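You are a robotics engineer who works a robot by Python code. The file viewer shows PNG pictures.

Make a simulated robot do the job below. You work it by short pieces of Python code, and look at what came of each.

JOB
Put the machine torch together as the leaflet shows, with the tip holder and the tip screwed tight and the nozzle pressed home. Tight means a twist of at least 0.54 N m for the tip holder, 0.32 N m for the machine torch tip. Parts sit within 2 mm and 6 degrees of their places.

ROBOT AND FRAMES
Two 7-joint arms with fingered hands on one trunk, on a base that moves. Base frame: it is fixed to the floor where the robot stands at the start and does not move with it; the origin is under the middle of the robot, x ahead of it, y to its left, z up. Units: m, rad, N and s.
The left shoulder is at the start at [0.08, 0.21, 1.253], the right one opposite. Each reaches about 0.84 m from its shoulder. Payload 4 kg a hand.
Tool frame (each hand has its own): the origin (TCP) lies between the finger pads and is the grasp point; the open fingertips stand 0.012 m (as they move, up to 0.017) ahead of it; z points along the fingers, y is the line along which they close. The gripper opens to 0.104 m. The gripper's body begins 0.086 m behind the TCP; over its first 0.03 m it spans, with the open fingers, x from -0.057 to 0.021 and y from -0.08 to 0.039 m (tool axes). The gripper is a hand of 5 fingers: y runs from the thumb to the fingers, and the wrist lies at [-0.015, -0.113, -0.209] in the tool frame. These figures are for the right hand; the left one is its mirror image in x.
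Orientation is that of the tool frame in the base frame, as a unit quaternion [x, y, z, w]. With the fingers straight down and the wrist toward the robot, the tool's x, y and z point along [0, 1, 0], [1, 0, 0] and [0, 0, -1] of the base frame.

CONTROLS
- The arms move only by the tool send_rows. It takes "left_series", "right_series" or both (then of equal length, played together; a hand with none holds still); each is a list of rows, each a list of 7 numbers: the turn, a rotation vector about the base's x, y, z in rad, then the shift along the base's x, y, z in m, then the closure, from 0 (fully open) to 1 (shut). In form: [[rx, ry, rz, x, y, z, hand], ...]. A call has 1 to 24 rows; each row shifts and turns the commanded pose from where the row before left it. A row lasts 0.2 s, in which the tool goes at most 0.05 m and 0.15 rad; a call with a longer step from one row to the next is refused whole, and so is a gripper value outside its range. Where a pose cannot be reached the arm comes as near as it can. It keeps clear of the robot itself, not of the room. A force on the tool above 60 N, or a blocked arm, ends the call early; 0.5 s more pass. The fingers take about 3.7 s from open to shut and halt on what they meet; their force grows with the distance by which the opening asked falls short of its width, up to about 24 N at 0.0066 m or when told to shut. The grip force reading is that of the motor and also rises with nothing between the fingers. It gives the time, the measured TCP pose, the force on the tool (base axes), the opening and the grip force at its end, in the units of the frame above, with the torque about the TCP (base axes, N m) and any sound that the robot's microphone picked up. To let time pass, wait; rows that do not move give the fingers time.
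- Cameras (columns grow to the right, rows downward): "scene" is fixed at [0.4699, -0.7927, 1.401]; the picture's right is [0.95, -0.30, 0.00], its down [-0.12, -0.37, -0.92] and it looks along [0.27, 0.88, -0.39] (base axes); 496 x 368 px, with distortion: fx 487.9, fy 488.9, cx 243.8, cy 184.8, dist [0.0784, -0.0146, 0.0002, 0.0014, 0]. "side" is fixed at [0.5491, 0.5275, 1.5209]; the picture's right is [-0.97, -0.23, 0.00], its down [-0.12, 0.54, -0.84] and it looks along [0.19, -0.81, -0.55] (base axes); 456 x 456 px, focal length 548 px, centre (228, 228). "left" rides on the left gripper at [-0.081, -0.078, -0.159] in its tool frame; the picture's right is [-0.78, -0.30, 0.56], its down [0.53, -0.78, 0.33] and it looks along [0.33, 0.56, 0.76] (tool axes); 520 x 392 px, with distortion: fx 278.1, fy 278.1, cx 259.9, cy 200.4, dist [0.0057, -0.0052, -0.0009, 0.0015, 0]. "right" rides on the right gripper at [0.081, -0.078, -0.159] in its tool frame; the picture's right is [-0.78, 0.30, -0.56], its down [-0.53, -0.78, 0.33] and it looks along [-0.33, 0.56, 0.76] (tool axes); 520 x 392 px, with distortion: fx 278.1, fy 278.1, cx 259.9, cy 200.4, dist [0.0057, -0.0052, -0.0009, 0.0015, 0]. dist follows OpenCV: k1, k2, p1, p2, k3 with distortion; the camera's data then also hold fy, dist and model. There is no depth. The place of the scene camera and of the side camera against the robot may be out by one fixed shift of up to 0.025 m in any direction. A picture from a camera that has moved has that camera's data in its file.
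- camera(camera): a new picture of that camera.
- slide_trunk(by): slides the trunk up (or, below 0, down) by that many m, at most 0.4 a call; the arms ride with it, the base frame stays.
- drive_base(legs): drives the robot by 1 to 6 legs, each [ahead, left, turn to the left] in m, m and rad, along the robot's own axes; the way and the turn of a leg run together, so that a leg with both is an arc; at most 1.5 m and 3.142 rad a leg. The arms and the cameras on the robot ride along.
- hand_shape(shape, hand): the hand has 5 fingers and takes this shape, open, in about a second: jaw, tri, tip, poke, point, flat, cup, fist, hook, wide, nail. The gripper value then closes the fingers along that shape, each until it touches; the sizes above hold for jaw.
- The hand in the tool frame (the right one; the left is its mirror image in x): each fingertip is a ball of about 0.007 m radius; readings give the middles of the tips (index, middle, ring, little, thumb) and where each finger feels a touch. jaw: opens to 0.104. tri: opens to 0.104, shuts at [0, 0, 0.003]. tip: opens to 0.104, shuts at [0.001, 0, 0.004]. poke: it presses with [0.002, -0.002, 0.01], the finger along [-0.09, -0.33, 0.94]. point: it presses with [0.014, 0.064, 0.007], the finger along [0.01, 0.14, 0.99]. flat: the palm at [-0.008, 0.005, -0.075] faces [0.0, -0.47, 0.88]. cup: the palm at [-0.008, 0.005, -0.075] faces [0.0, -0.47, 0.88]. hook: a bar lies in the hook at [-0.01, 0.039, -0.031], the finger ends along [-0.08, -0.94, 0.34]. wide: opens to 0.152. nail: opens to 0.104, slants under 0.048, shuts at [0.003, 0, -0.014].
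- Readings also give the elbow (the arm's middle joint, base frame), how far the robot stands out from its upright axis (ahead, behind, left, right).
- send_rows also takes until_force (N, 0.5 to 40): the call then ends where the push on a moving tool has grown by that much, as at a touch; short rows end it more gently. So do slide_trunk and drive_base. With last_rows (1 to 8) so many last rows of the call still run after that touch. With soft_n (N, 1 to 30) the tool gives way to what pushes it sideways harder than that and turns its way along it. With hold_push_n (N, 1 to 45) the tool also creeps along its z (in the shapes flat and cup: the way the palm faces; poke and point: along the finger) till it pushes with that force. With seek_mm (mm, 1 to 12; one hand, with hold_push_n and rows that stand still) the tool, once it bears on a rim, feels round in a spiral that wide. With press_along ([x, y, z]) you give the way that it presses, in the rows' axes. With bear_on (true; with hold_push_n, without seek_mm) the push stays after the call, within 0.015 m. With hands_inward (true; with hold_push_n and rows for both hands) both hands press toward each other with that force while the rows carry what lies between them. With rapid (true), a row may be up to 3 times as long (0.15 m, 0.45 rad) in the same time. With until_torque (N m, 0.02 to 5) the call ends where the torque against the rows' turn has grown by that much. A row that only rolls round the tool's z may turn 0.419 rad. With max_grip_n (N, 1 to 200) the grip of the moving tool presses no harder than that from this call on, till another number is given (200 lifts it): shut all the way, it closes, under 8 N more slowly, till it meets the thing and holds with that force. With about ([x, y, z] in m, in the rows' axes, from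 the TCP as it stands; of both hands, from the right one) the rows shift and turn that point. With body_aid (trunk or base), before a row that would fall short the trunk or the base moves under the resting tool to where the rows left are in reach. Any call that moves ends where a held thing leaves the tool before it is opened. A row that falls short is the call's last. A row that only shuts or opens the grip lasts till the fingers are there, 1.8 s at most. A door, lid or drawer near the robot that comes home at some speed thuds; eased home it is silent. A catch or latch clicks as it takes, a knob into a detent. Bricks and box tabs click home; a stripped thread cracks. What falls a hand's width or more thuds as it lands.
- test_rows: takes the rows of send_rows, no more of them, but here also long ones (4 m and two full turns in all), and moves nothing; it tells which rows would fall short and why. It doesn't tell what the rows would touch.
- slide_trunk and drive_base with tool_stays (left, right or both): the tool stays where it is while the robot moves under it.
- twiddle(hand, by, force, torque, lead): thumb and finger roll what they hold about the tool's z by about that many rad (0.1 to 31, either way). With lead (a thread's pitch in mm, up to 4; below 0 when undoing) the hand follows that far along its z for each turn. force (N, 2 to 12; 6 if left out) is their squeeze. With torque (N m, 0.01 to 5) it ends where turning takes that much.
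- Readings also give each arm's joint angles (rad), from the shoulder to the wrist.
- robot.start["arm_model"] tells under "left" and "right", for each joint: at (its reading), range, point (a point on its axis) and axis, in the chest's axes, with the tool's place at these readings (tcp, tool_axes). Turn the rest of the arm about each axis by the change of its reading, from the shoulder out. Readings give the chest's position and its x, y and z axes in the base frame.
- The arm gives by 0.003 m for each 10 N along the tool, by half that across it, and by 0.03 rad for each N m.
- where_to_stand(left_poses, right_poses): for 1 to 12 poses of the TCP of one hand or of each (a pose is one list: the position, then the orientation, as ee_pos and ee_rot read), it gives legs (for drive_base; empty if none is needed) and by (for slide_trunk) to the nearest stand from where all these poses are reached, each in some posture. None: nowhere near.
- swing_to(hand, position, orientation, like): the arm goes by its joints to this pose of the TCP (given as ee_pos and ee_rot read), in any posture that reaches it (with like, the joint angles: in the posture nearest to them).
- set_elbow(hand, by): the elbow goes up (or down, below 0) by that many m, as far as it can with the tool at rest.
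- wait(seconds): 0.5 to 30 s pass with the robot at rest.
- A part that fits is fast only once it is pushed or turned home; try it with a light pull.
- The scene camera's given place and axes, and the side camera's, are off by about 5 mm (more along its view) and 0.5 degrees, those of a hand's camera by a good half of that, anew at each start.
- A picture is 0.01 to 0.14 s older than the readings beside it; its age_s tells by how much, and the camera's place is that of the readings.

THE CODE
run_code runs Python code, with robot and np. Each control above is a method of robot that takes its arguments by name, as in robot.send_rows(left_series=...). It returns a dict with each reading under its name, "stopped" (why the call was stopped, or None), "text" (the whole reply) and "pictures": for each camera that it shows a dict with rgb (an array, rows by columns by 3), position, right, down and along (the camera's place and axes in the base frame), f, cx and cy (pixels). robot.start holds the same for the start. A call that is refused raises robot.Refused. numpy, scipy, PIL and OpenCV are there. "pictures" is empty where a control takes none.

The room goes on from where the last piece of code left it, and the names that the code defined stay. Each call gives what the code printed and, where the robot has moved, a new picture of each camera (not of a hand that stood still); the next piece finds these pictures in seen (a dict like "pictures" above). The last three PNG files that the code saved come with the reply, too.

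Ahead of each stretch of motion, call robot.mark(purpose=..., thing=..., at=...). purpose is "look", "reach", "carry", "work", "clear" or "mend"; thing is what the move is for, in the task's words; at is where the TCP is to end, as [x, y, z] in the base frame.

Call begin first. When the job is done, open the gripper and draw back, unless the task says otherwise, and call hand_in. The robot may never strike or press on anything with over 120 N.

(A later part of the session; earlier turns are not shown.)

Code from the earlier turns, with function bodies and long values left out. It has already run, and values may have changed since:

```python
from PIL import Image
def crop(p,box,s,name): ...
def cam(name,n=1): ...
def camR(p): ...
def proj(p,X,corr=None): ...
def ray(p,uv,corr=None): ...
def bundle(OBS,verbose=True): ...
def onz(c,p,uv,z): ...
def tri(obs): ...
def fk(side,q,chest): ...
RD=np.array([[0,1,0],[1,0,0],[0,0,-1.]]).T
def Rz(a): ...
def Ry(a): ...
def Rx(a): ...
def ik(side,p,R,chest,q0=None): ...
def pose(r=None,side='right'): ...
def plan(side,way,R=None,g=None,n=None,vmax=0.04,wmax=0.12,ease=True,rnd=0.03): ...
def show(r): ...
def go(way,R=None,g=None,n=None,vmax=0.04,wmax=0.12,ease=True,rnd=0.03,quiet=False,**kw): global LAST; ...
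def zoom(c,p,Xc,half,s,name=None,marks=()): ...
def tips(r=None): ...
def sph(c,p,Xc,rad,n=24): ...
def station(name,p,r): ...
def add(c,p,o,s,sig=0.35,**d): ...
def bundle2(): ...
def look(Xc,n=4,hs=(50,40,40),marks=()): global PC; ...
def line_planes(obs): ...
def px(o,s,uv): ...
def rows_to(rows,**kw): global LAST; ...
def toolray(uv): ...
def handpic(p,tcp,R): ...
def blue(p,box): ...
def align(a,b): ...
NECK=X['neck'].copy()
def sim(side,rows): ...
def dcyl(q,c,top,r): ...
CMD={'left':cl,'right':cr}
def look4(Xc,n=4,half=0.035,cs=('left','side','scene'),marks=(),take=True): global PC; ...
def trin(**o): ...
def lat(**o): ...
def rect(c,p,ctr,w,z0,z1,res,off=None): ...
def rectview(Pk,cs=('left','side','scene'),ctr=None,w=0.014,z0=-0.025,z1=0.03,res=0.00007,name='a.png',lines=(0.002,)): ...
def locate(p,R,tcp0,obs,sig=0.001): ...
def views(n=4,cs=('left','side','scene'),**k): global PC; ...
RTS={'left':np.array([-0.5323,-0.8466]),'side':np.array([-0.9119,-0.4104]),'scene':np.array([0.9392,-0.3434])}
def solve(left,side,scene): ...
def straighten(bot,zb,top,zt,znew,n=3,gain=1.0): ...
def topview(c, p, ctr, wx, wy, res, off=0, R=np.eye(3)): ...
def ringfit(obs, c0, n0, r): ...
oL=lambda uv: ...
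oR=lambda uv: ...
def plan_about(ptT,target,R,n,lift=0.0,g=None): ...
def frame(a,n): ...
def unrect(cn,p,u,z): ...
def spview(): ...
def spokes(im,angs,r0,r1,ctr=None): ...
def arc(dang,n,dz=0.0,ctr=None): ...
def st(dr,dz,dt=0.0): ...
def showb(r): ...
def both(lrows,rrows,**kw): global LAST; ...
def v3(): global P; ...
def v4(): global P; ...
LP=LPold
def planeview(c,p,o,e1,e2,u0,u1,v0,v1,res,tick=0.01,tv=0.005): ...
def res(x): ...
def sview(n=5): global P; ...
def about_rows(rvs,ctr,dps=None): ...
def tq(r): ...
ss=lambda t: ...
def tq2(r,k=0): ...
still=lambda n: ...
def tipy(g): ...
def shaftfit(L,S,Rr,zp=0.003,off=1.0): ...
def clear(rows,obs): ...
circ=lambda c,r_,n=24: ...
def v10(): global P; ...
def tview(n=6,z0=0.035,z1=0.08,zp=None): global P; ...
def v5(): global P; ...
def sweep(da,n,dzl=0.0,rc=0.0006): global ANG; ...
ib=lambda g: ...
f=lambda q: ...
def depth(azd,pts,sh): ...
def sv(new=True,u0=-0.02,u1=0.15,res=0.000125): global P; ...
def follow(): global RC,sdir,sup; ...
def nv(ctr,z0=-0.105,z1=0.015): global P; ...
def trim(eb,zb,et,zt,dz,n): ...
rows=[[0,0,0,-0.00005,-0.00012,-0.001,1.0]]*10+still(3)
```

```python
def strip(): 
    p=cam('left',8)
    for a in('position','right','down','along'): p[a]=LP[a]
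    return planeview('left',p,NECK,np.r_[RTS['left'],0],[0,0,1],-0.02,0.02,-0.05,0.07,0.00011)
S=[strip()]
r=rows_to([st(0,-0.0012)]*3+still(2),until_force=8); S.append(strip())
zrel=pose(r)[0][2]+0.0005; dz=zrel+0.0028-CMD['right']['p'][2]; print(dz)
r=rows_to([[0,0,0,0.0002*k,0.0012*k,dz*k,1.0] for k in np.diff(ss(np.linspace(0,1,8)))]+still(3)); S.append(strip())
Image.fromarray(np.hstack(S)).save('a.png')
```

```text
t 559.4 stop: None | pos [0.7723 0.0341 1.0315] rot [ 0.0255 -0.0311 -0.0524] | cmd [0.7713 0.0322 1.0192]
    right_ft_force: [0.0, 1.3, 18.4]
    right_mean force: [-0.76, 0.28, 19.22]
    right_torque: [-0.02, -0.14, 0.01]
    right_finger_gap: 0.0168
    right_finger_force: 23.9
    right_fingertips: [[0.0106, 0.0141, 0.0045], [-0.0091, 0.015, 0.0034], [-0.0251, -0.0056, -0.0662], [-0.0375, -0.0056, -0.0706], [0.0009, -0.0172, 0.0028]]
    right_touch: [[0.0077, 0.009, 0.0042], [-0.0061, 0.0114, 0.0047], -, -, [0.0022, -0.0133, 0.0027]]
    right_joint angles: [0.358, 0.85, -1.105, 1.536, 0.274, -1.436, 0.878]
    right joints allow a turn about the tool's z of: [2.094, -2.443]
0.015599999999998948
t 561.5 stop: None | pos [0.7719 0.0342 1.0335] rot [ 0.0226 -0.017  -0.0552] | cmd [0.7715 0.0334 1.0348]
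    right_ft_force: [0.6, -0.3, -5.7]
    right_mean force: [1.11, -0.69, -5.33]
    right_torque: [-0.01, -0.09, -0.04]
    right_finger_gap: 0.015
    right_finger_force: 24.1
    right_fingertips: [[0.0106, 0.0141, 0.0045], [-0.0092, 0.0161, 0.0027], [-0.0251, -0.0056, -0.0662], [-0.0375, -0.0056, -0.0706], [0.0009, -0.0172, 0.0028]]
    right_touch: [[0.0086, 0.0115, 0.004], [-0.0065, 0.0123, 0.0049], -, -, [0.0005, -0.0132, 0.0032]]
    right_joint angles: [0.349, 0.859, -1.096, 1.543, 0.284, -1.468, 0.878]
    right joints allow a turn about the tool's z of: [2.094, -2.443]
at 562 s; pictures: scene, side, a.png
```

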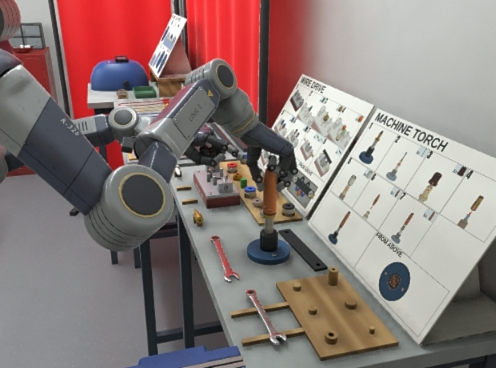

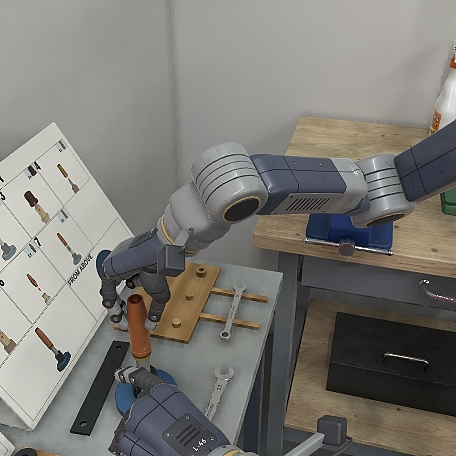

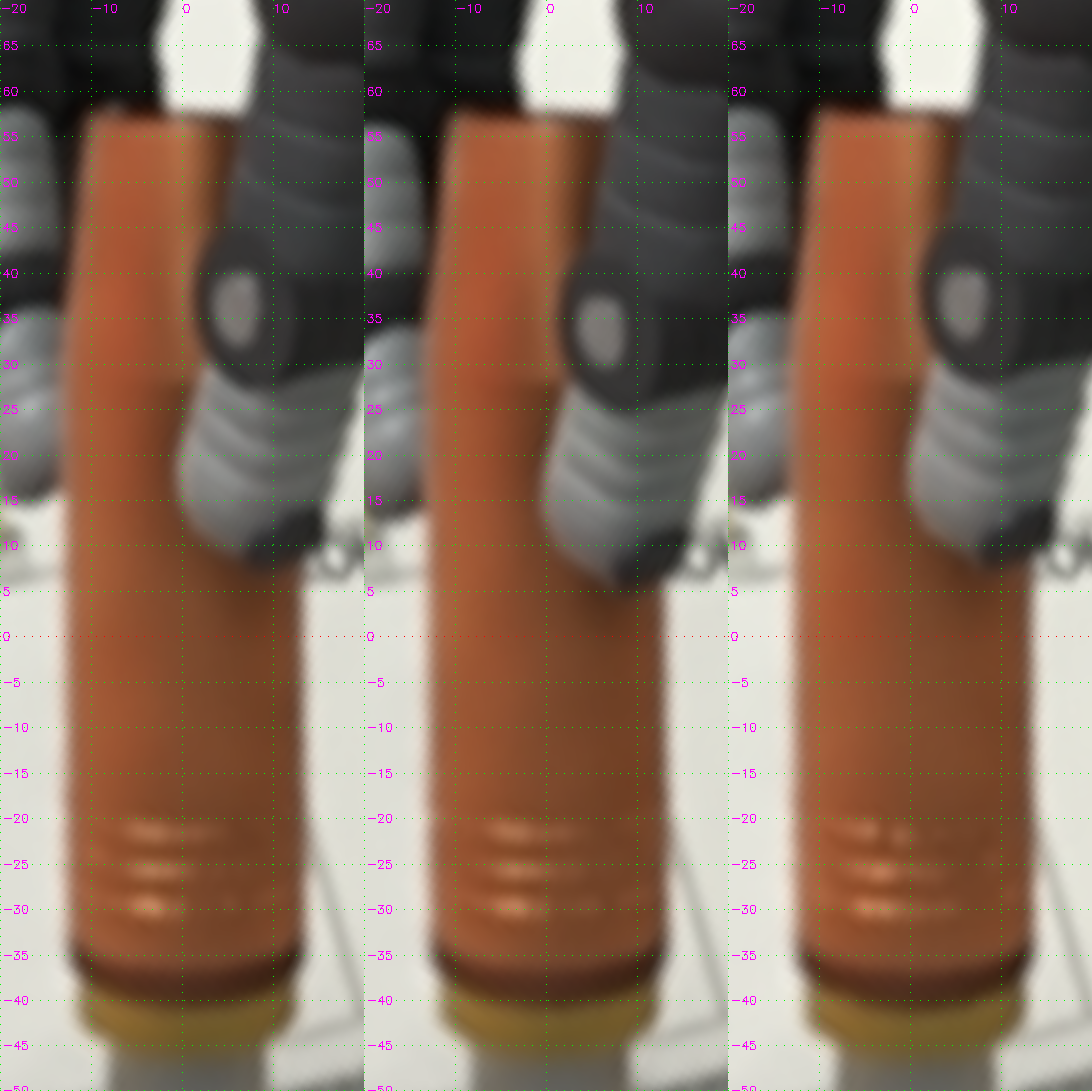

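```python
p0=CMD['right']['p'].copy()
robot.mark(purpose='clear',thing='nozzle',at=[0.69,-0.08,1.12])
r=rows_to([[0,0,0,0,0,-0.002,0.9],[0]*6+[0.56]])
assert r['right_finger_gap']>0.036
rows,cc=plan('right',[p0+[0,0,0.075],[0.69,-0.08,1.12]],Rz(-0.05)@RD,0.0,n=13,rnd=0.02)
for (p,R),x in zip(sim('right',np.array(rows)),rows):
    g=x[6]; ds=[dcyl(p+R@np.array(q),NECK,1.065,0.0133)-0.007 for q in([0.009,tipy(g),0.004],[-0.009,tipy(g),0.004],[0,-tipy(g),0.003],[-0.028,0.02,-0.028])]
    assert min(ds)>0.006,(p,ds)
t=robot.test_rows(right_series=rows)['text']; assert t.startswith('every'),t
r=rows_to(rows); print(r['right_elbow'])
P=views(n=8,z0=-0.06,z1=0.07,res=0.00012,w=0.024,lines=(0.0105,0.0133))
crop(P['left'],(0,0,520,392),2,'b.png')
```

```text
t 563.2 stop: None | pos [0.7719 0.0333 1.0336] rot [ 0.0241 -0.0156 -0.0552] | cmd [0.7715 0.0334 1.0328]
    right_ft_force: [0.0, -0.6, -0.3]
    right_torque: [0.02, 0.01, -0.01]
    right_finger_gap: 0.0467
    right_finger_force: 0.0
    right_fingertips: [[0.0086, 0.0301, 0.0041], [-0.009, 0.0298, 0.0036], [-0.0253, -0.0063, -0.0584], [-0.0368, -0.0084, -0.0638], [0.0001, -0.0309, 0.0031]]
    right_joint angles: [0.349, 0.859, -1.094, 1.543, 0.286, -1.468, 0.876]
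    right joints allow a turn about the tool's z of: [2.094, -2.443]
t 566.1 stop: None | pos [ 0.6888 -0.081   1.1213] rot [ 0.0028  0.     -0.0453] | cmd [ 0.69 -0.08  1.12]
    right_ft_force: [0.6, 0.3, 0.4]
    right_torque: [-0.01, 0.0, 0.04]
    right_finger_gap: 0.0982
    right_finger_force: 0.0
    right_fingertips: [[0.0099, 0.0584, 0.0034], [-0.008, 0.0581, 0.0033], [-0.0244, -0.0068, -0.055], [-0.0374, -0.0075, -0.0619], [0.0, -0.0586, 0.002]]
    right_joint angles: [0.721, 0.866, -1.012, 1.997, 0.485, -1.787, 0.668]
    right joints allow a turn about the tool's z of: [2.094, -3.665]
[0.4362, -0.2717, 1.1314]
left right = [-0.5323 -0.8466]
side right = [-0.9119 -0.4104]
scene right = [ 0.9392 -0.3434]
panel width 401 mm/px 0.12000000000000001
at 566 s; pictures: scene, right, side, a.png, b.png
```

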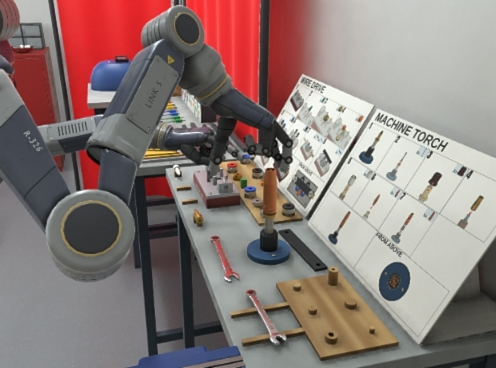

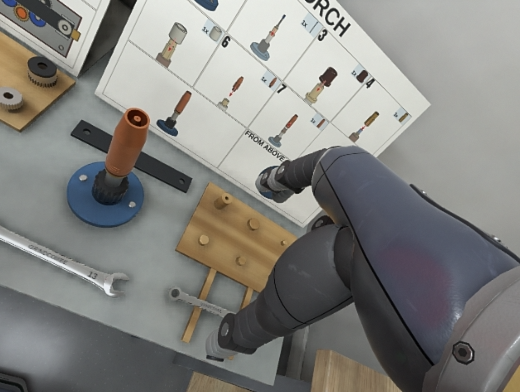

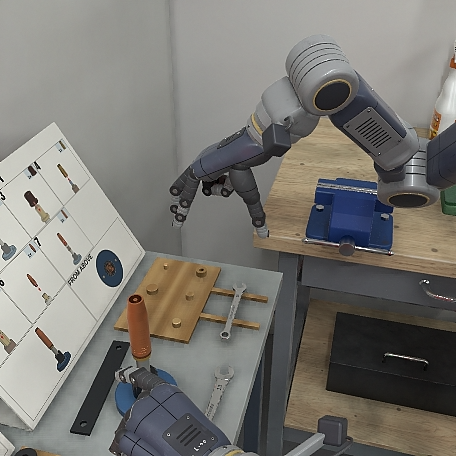

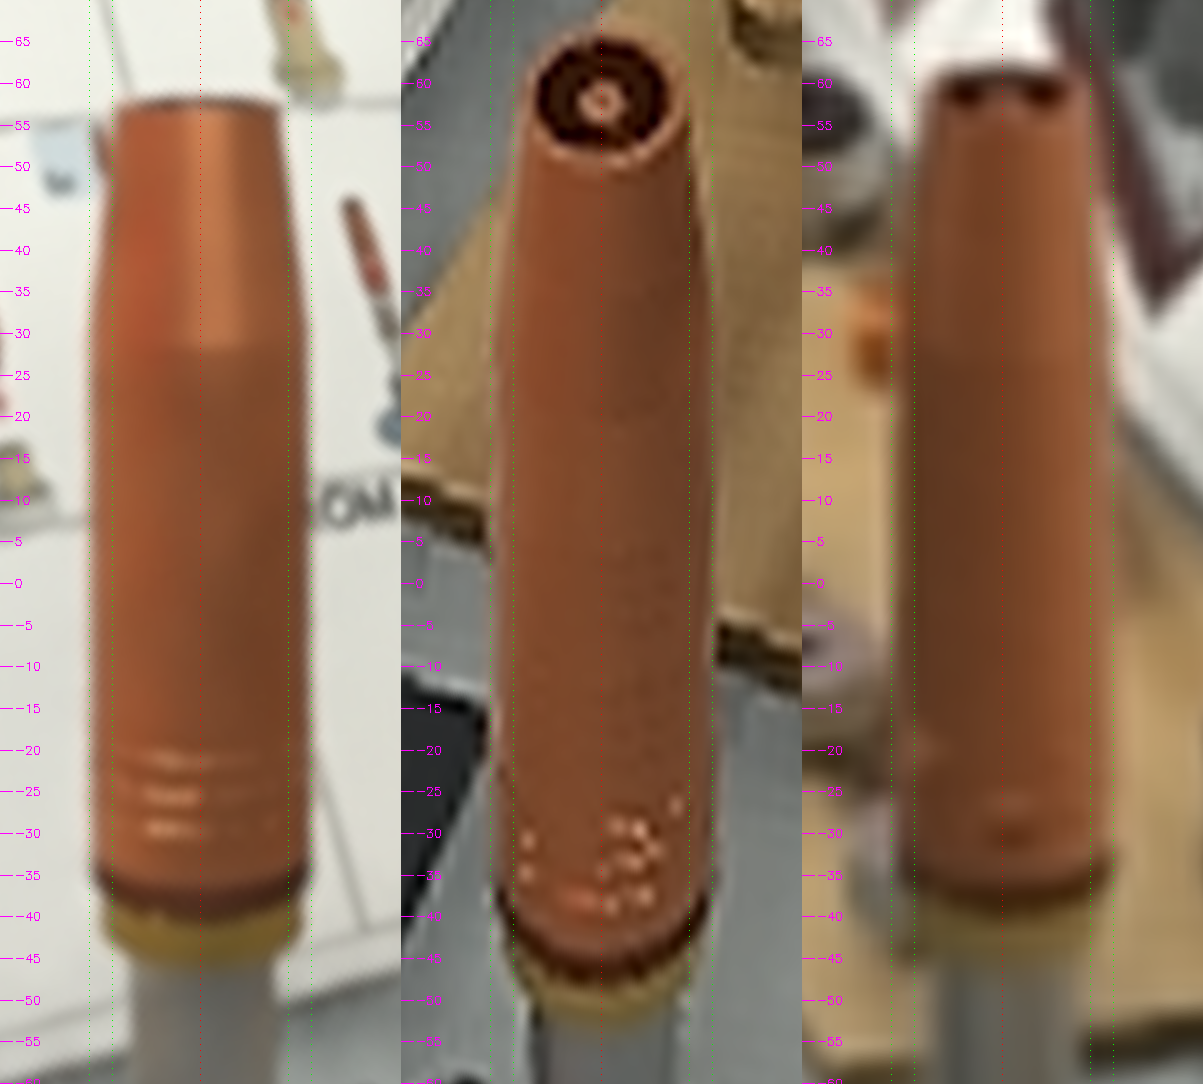

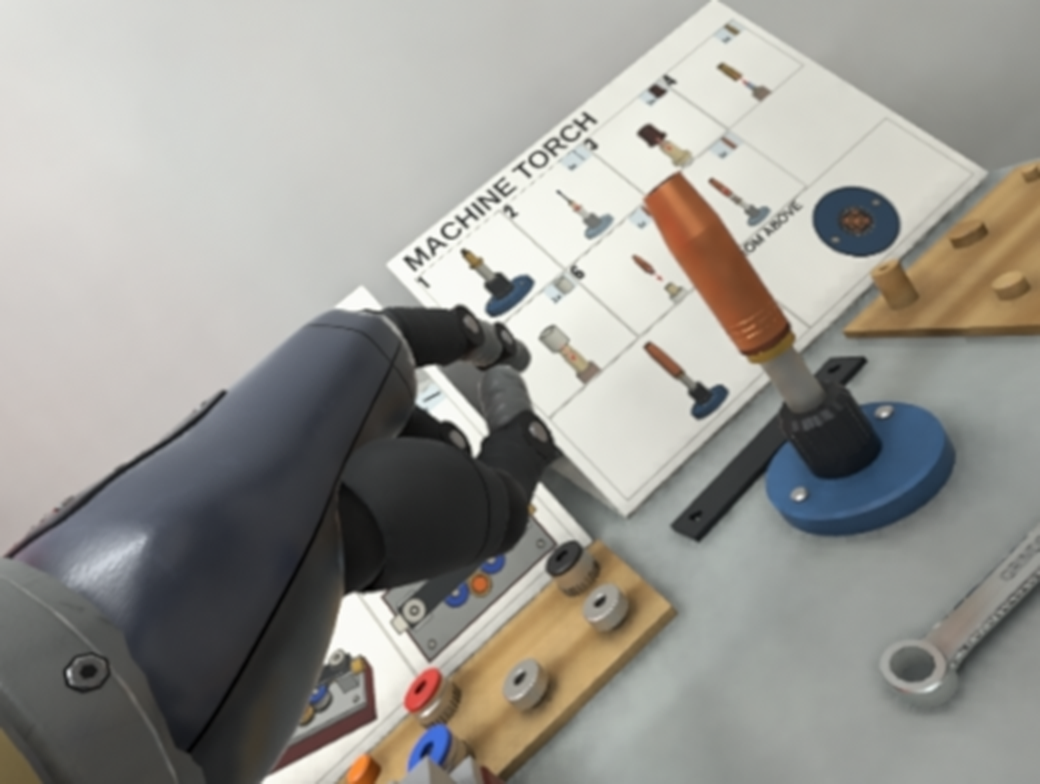

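```python
lt=CMD['left']['p']+[-0.05,0.07,0.09]
lrows,cl=plan('left',[lt],CMD['left']['R'],0.0,n=7)
t=robot.test_rows(left_series=lrows)['text']; print(t[:60]); assert t.startswith('every'),t
robot.mark(purpose='clear',thing='machine torch',at=[float(v) for v in lt])
r=robot.send_rows(left_series=lrows); CMD['left']=cl; print(r['stopped'],r['left_ee_pos'],r['left_ft_force'])
r=robot.hand_shape(shape='jaw',hand='left'); print(r['left_finger_gap'],r['right_finger_gap'],[l for l in r['text'].split('\n') if 'heard' in l])
P={k:cam(k,6) for k in('side','scene')}
p0s=robot.start['pictures']; print(list(p0s))
f=lambda im,b,s:np.array(Image.fromarray(im).crop(b).resize(((b[2]-b[0])*s,(b[3]-b[1])*s),Image.BICUBIC))
Image.fromarray(np.hstack([f(np.array(q['scene']['rgb'],np.uint8),(150,130,430,368),3) for q in(p0s,P)])).save('a.png')
Image.fromarray(np.hstack([f(np.array(q['side']['rgb'],np.uint8),(30,220,300,456),3) for q in(p0s,P)])).save('b.png')
```

```text
every row is in reach
left fingertips at the last pose, as n
None [0.6601, 0.2495, 1.1047] [0.4, -0.2, 0.8]
0.0929 0.0986 []
['scene', 'right', 'left', 'side']
at 569 s; pictures: scene, left, side, a.png, b.png
```

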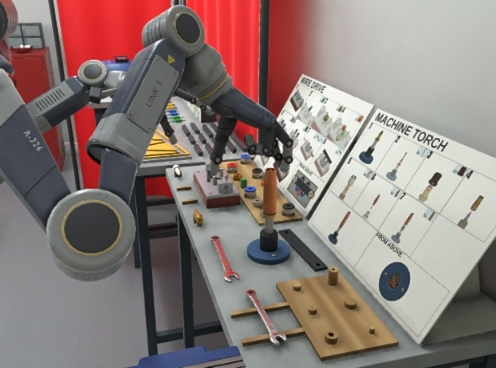

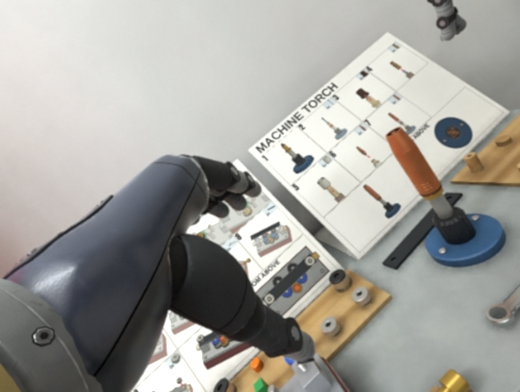

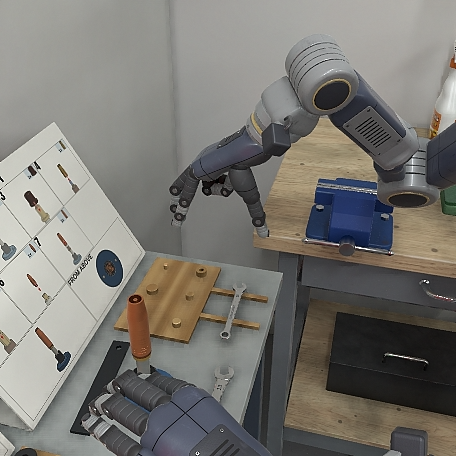

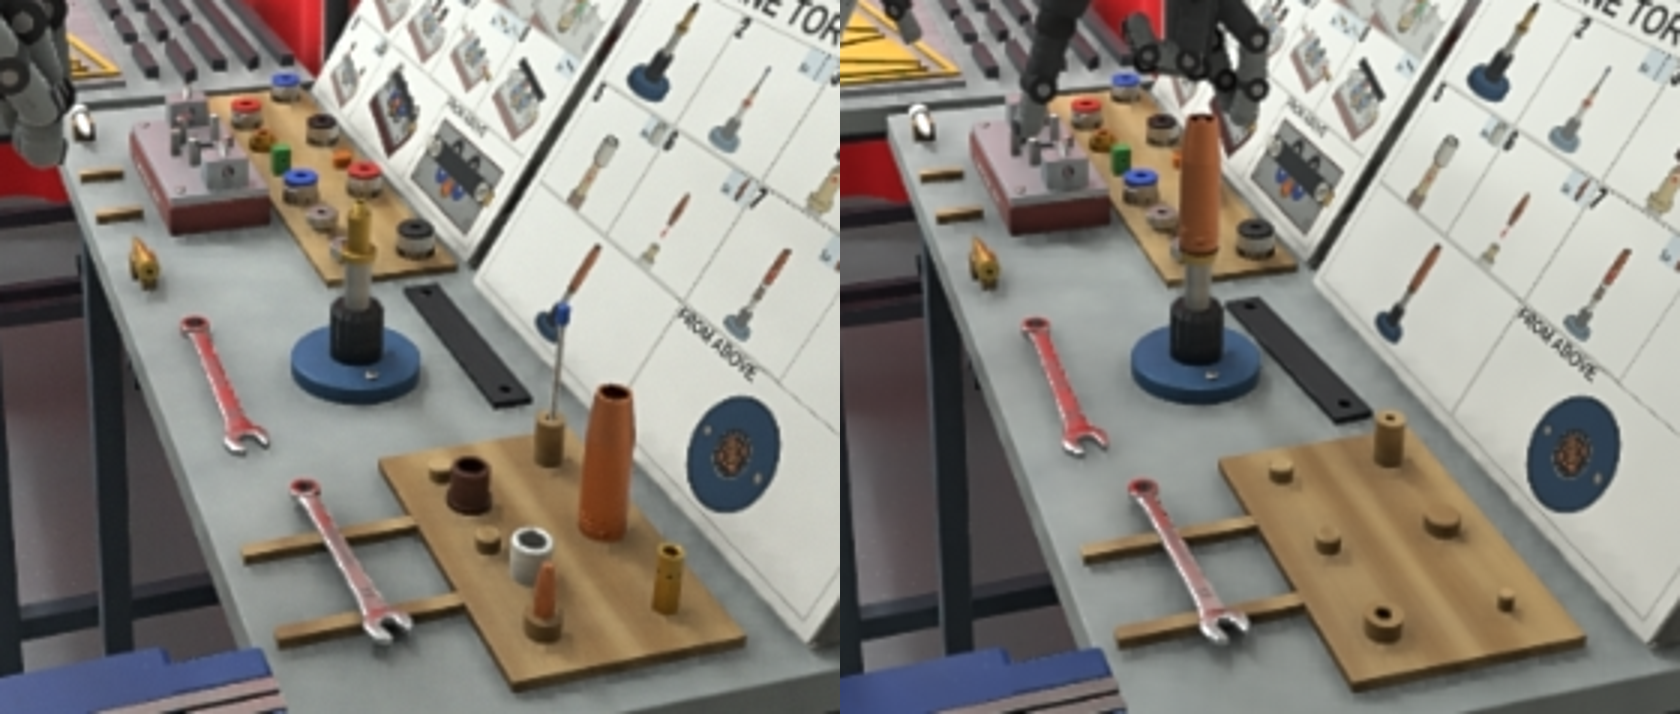

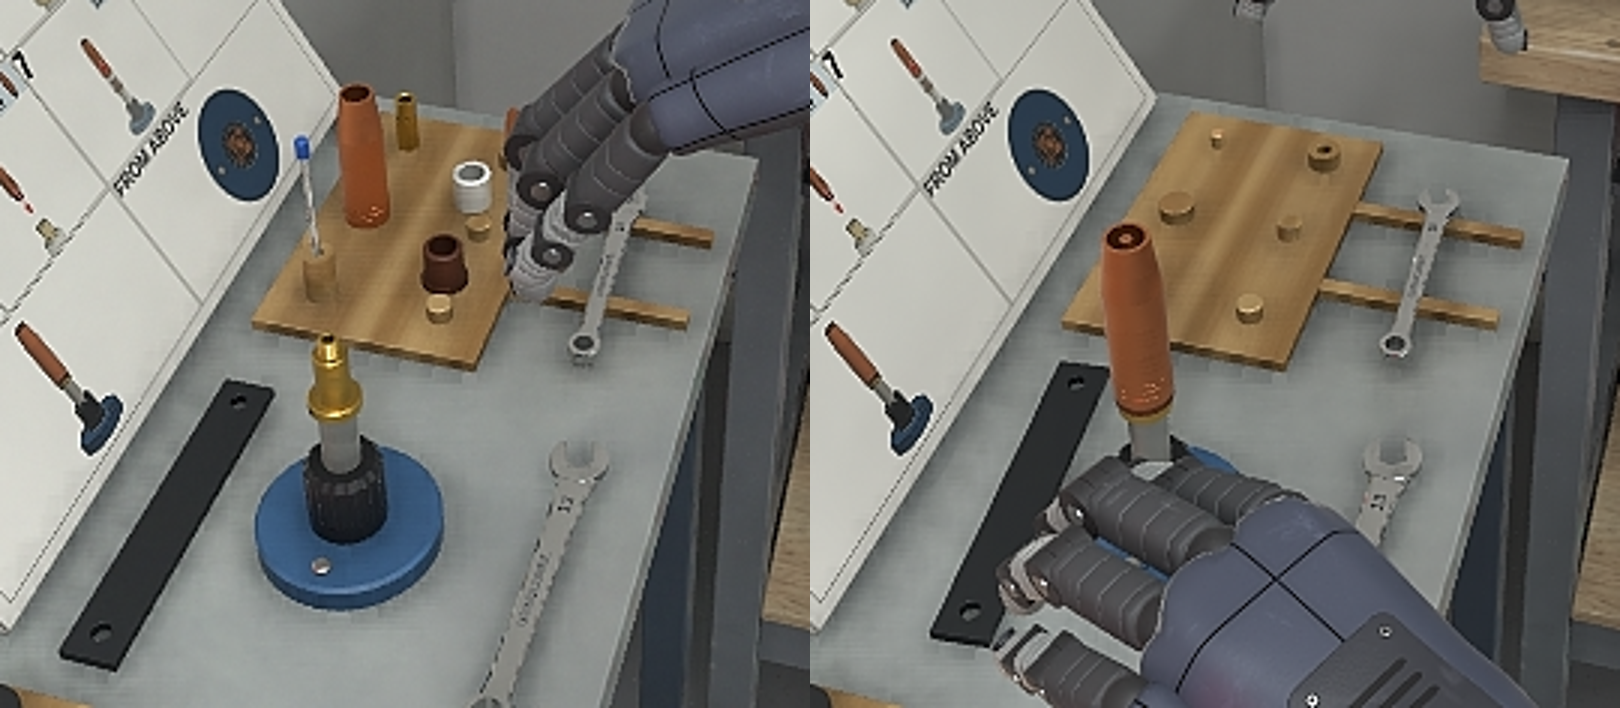

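Request:
hand_in()

```text
Handed in.
```

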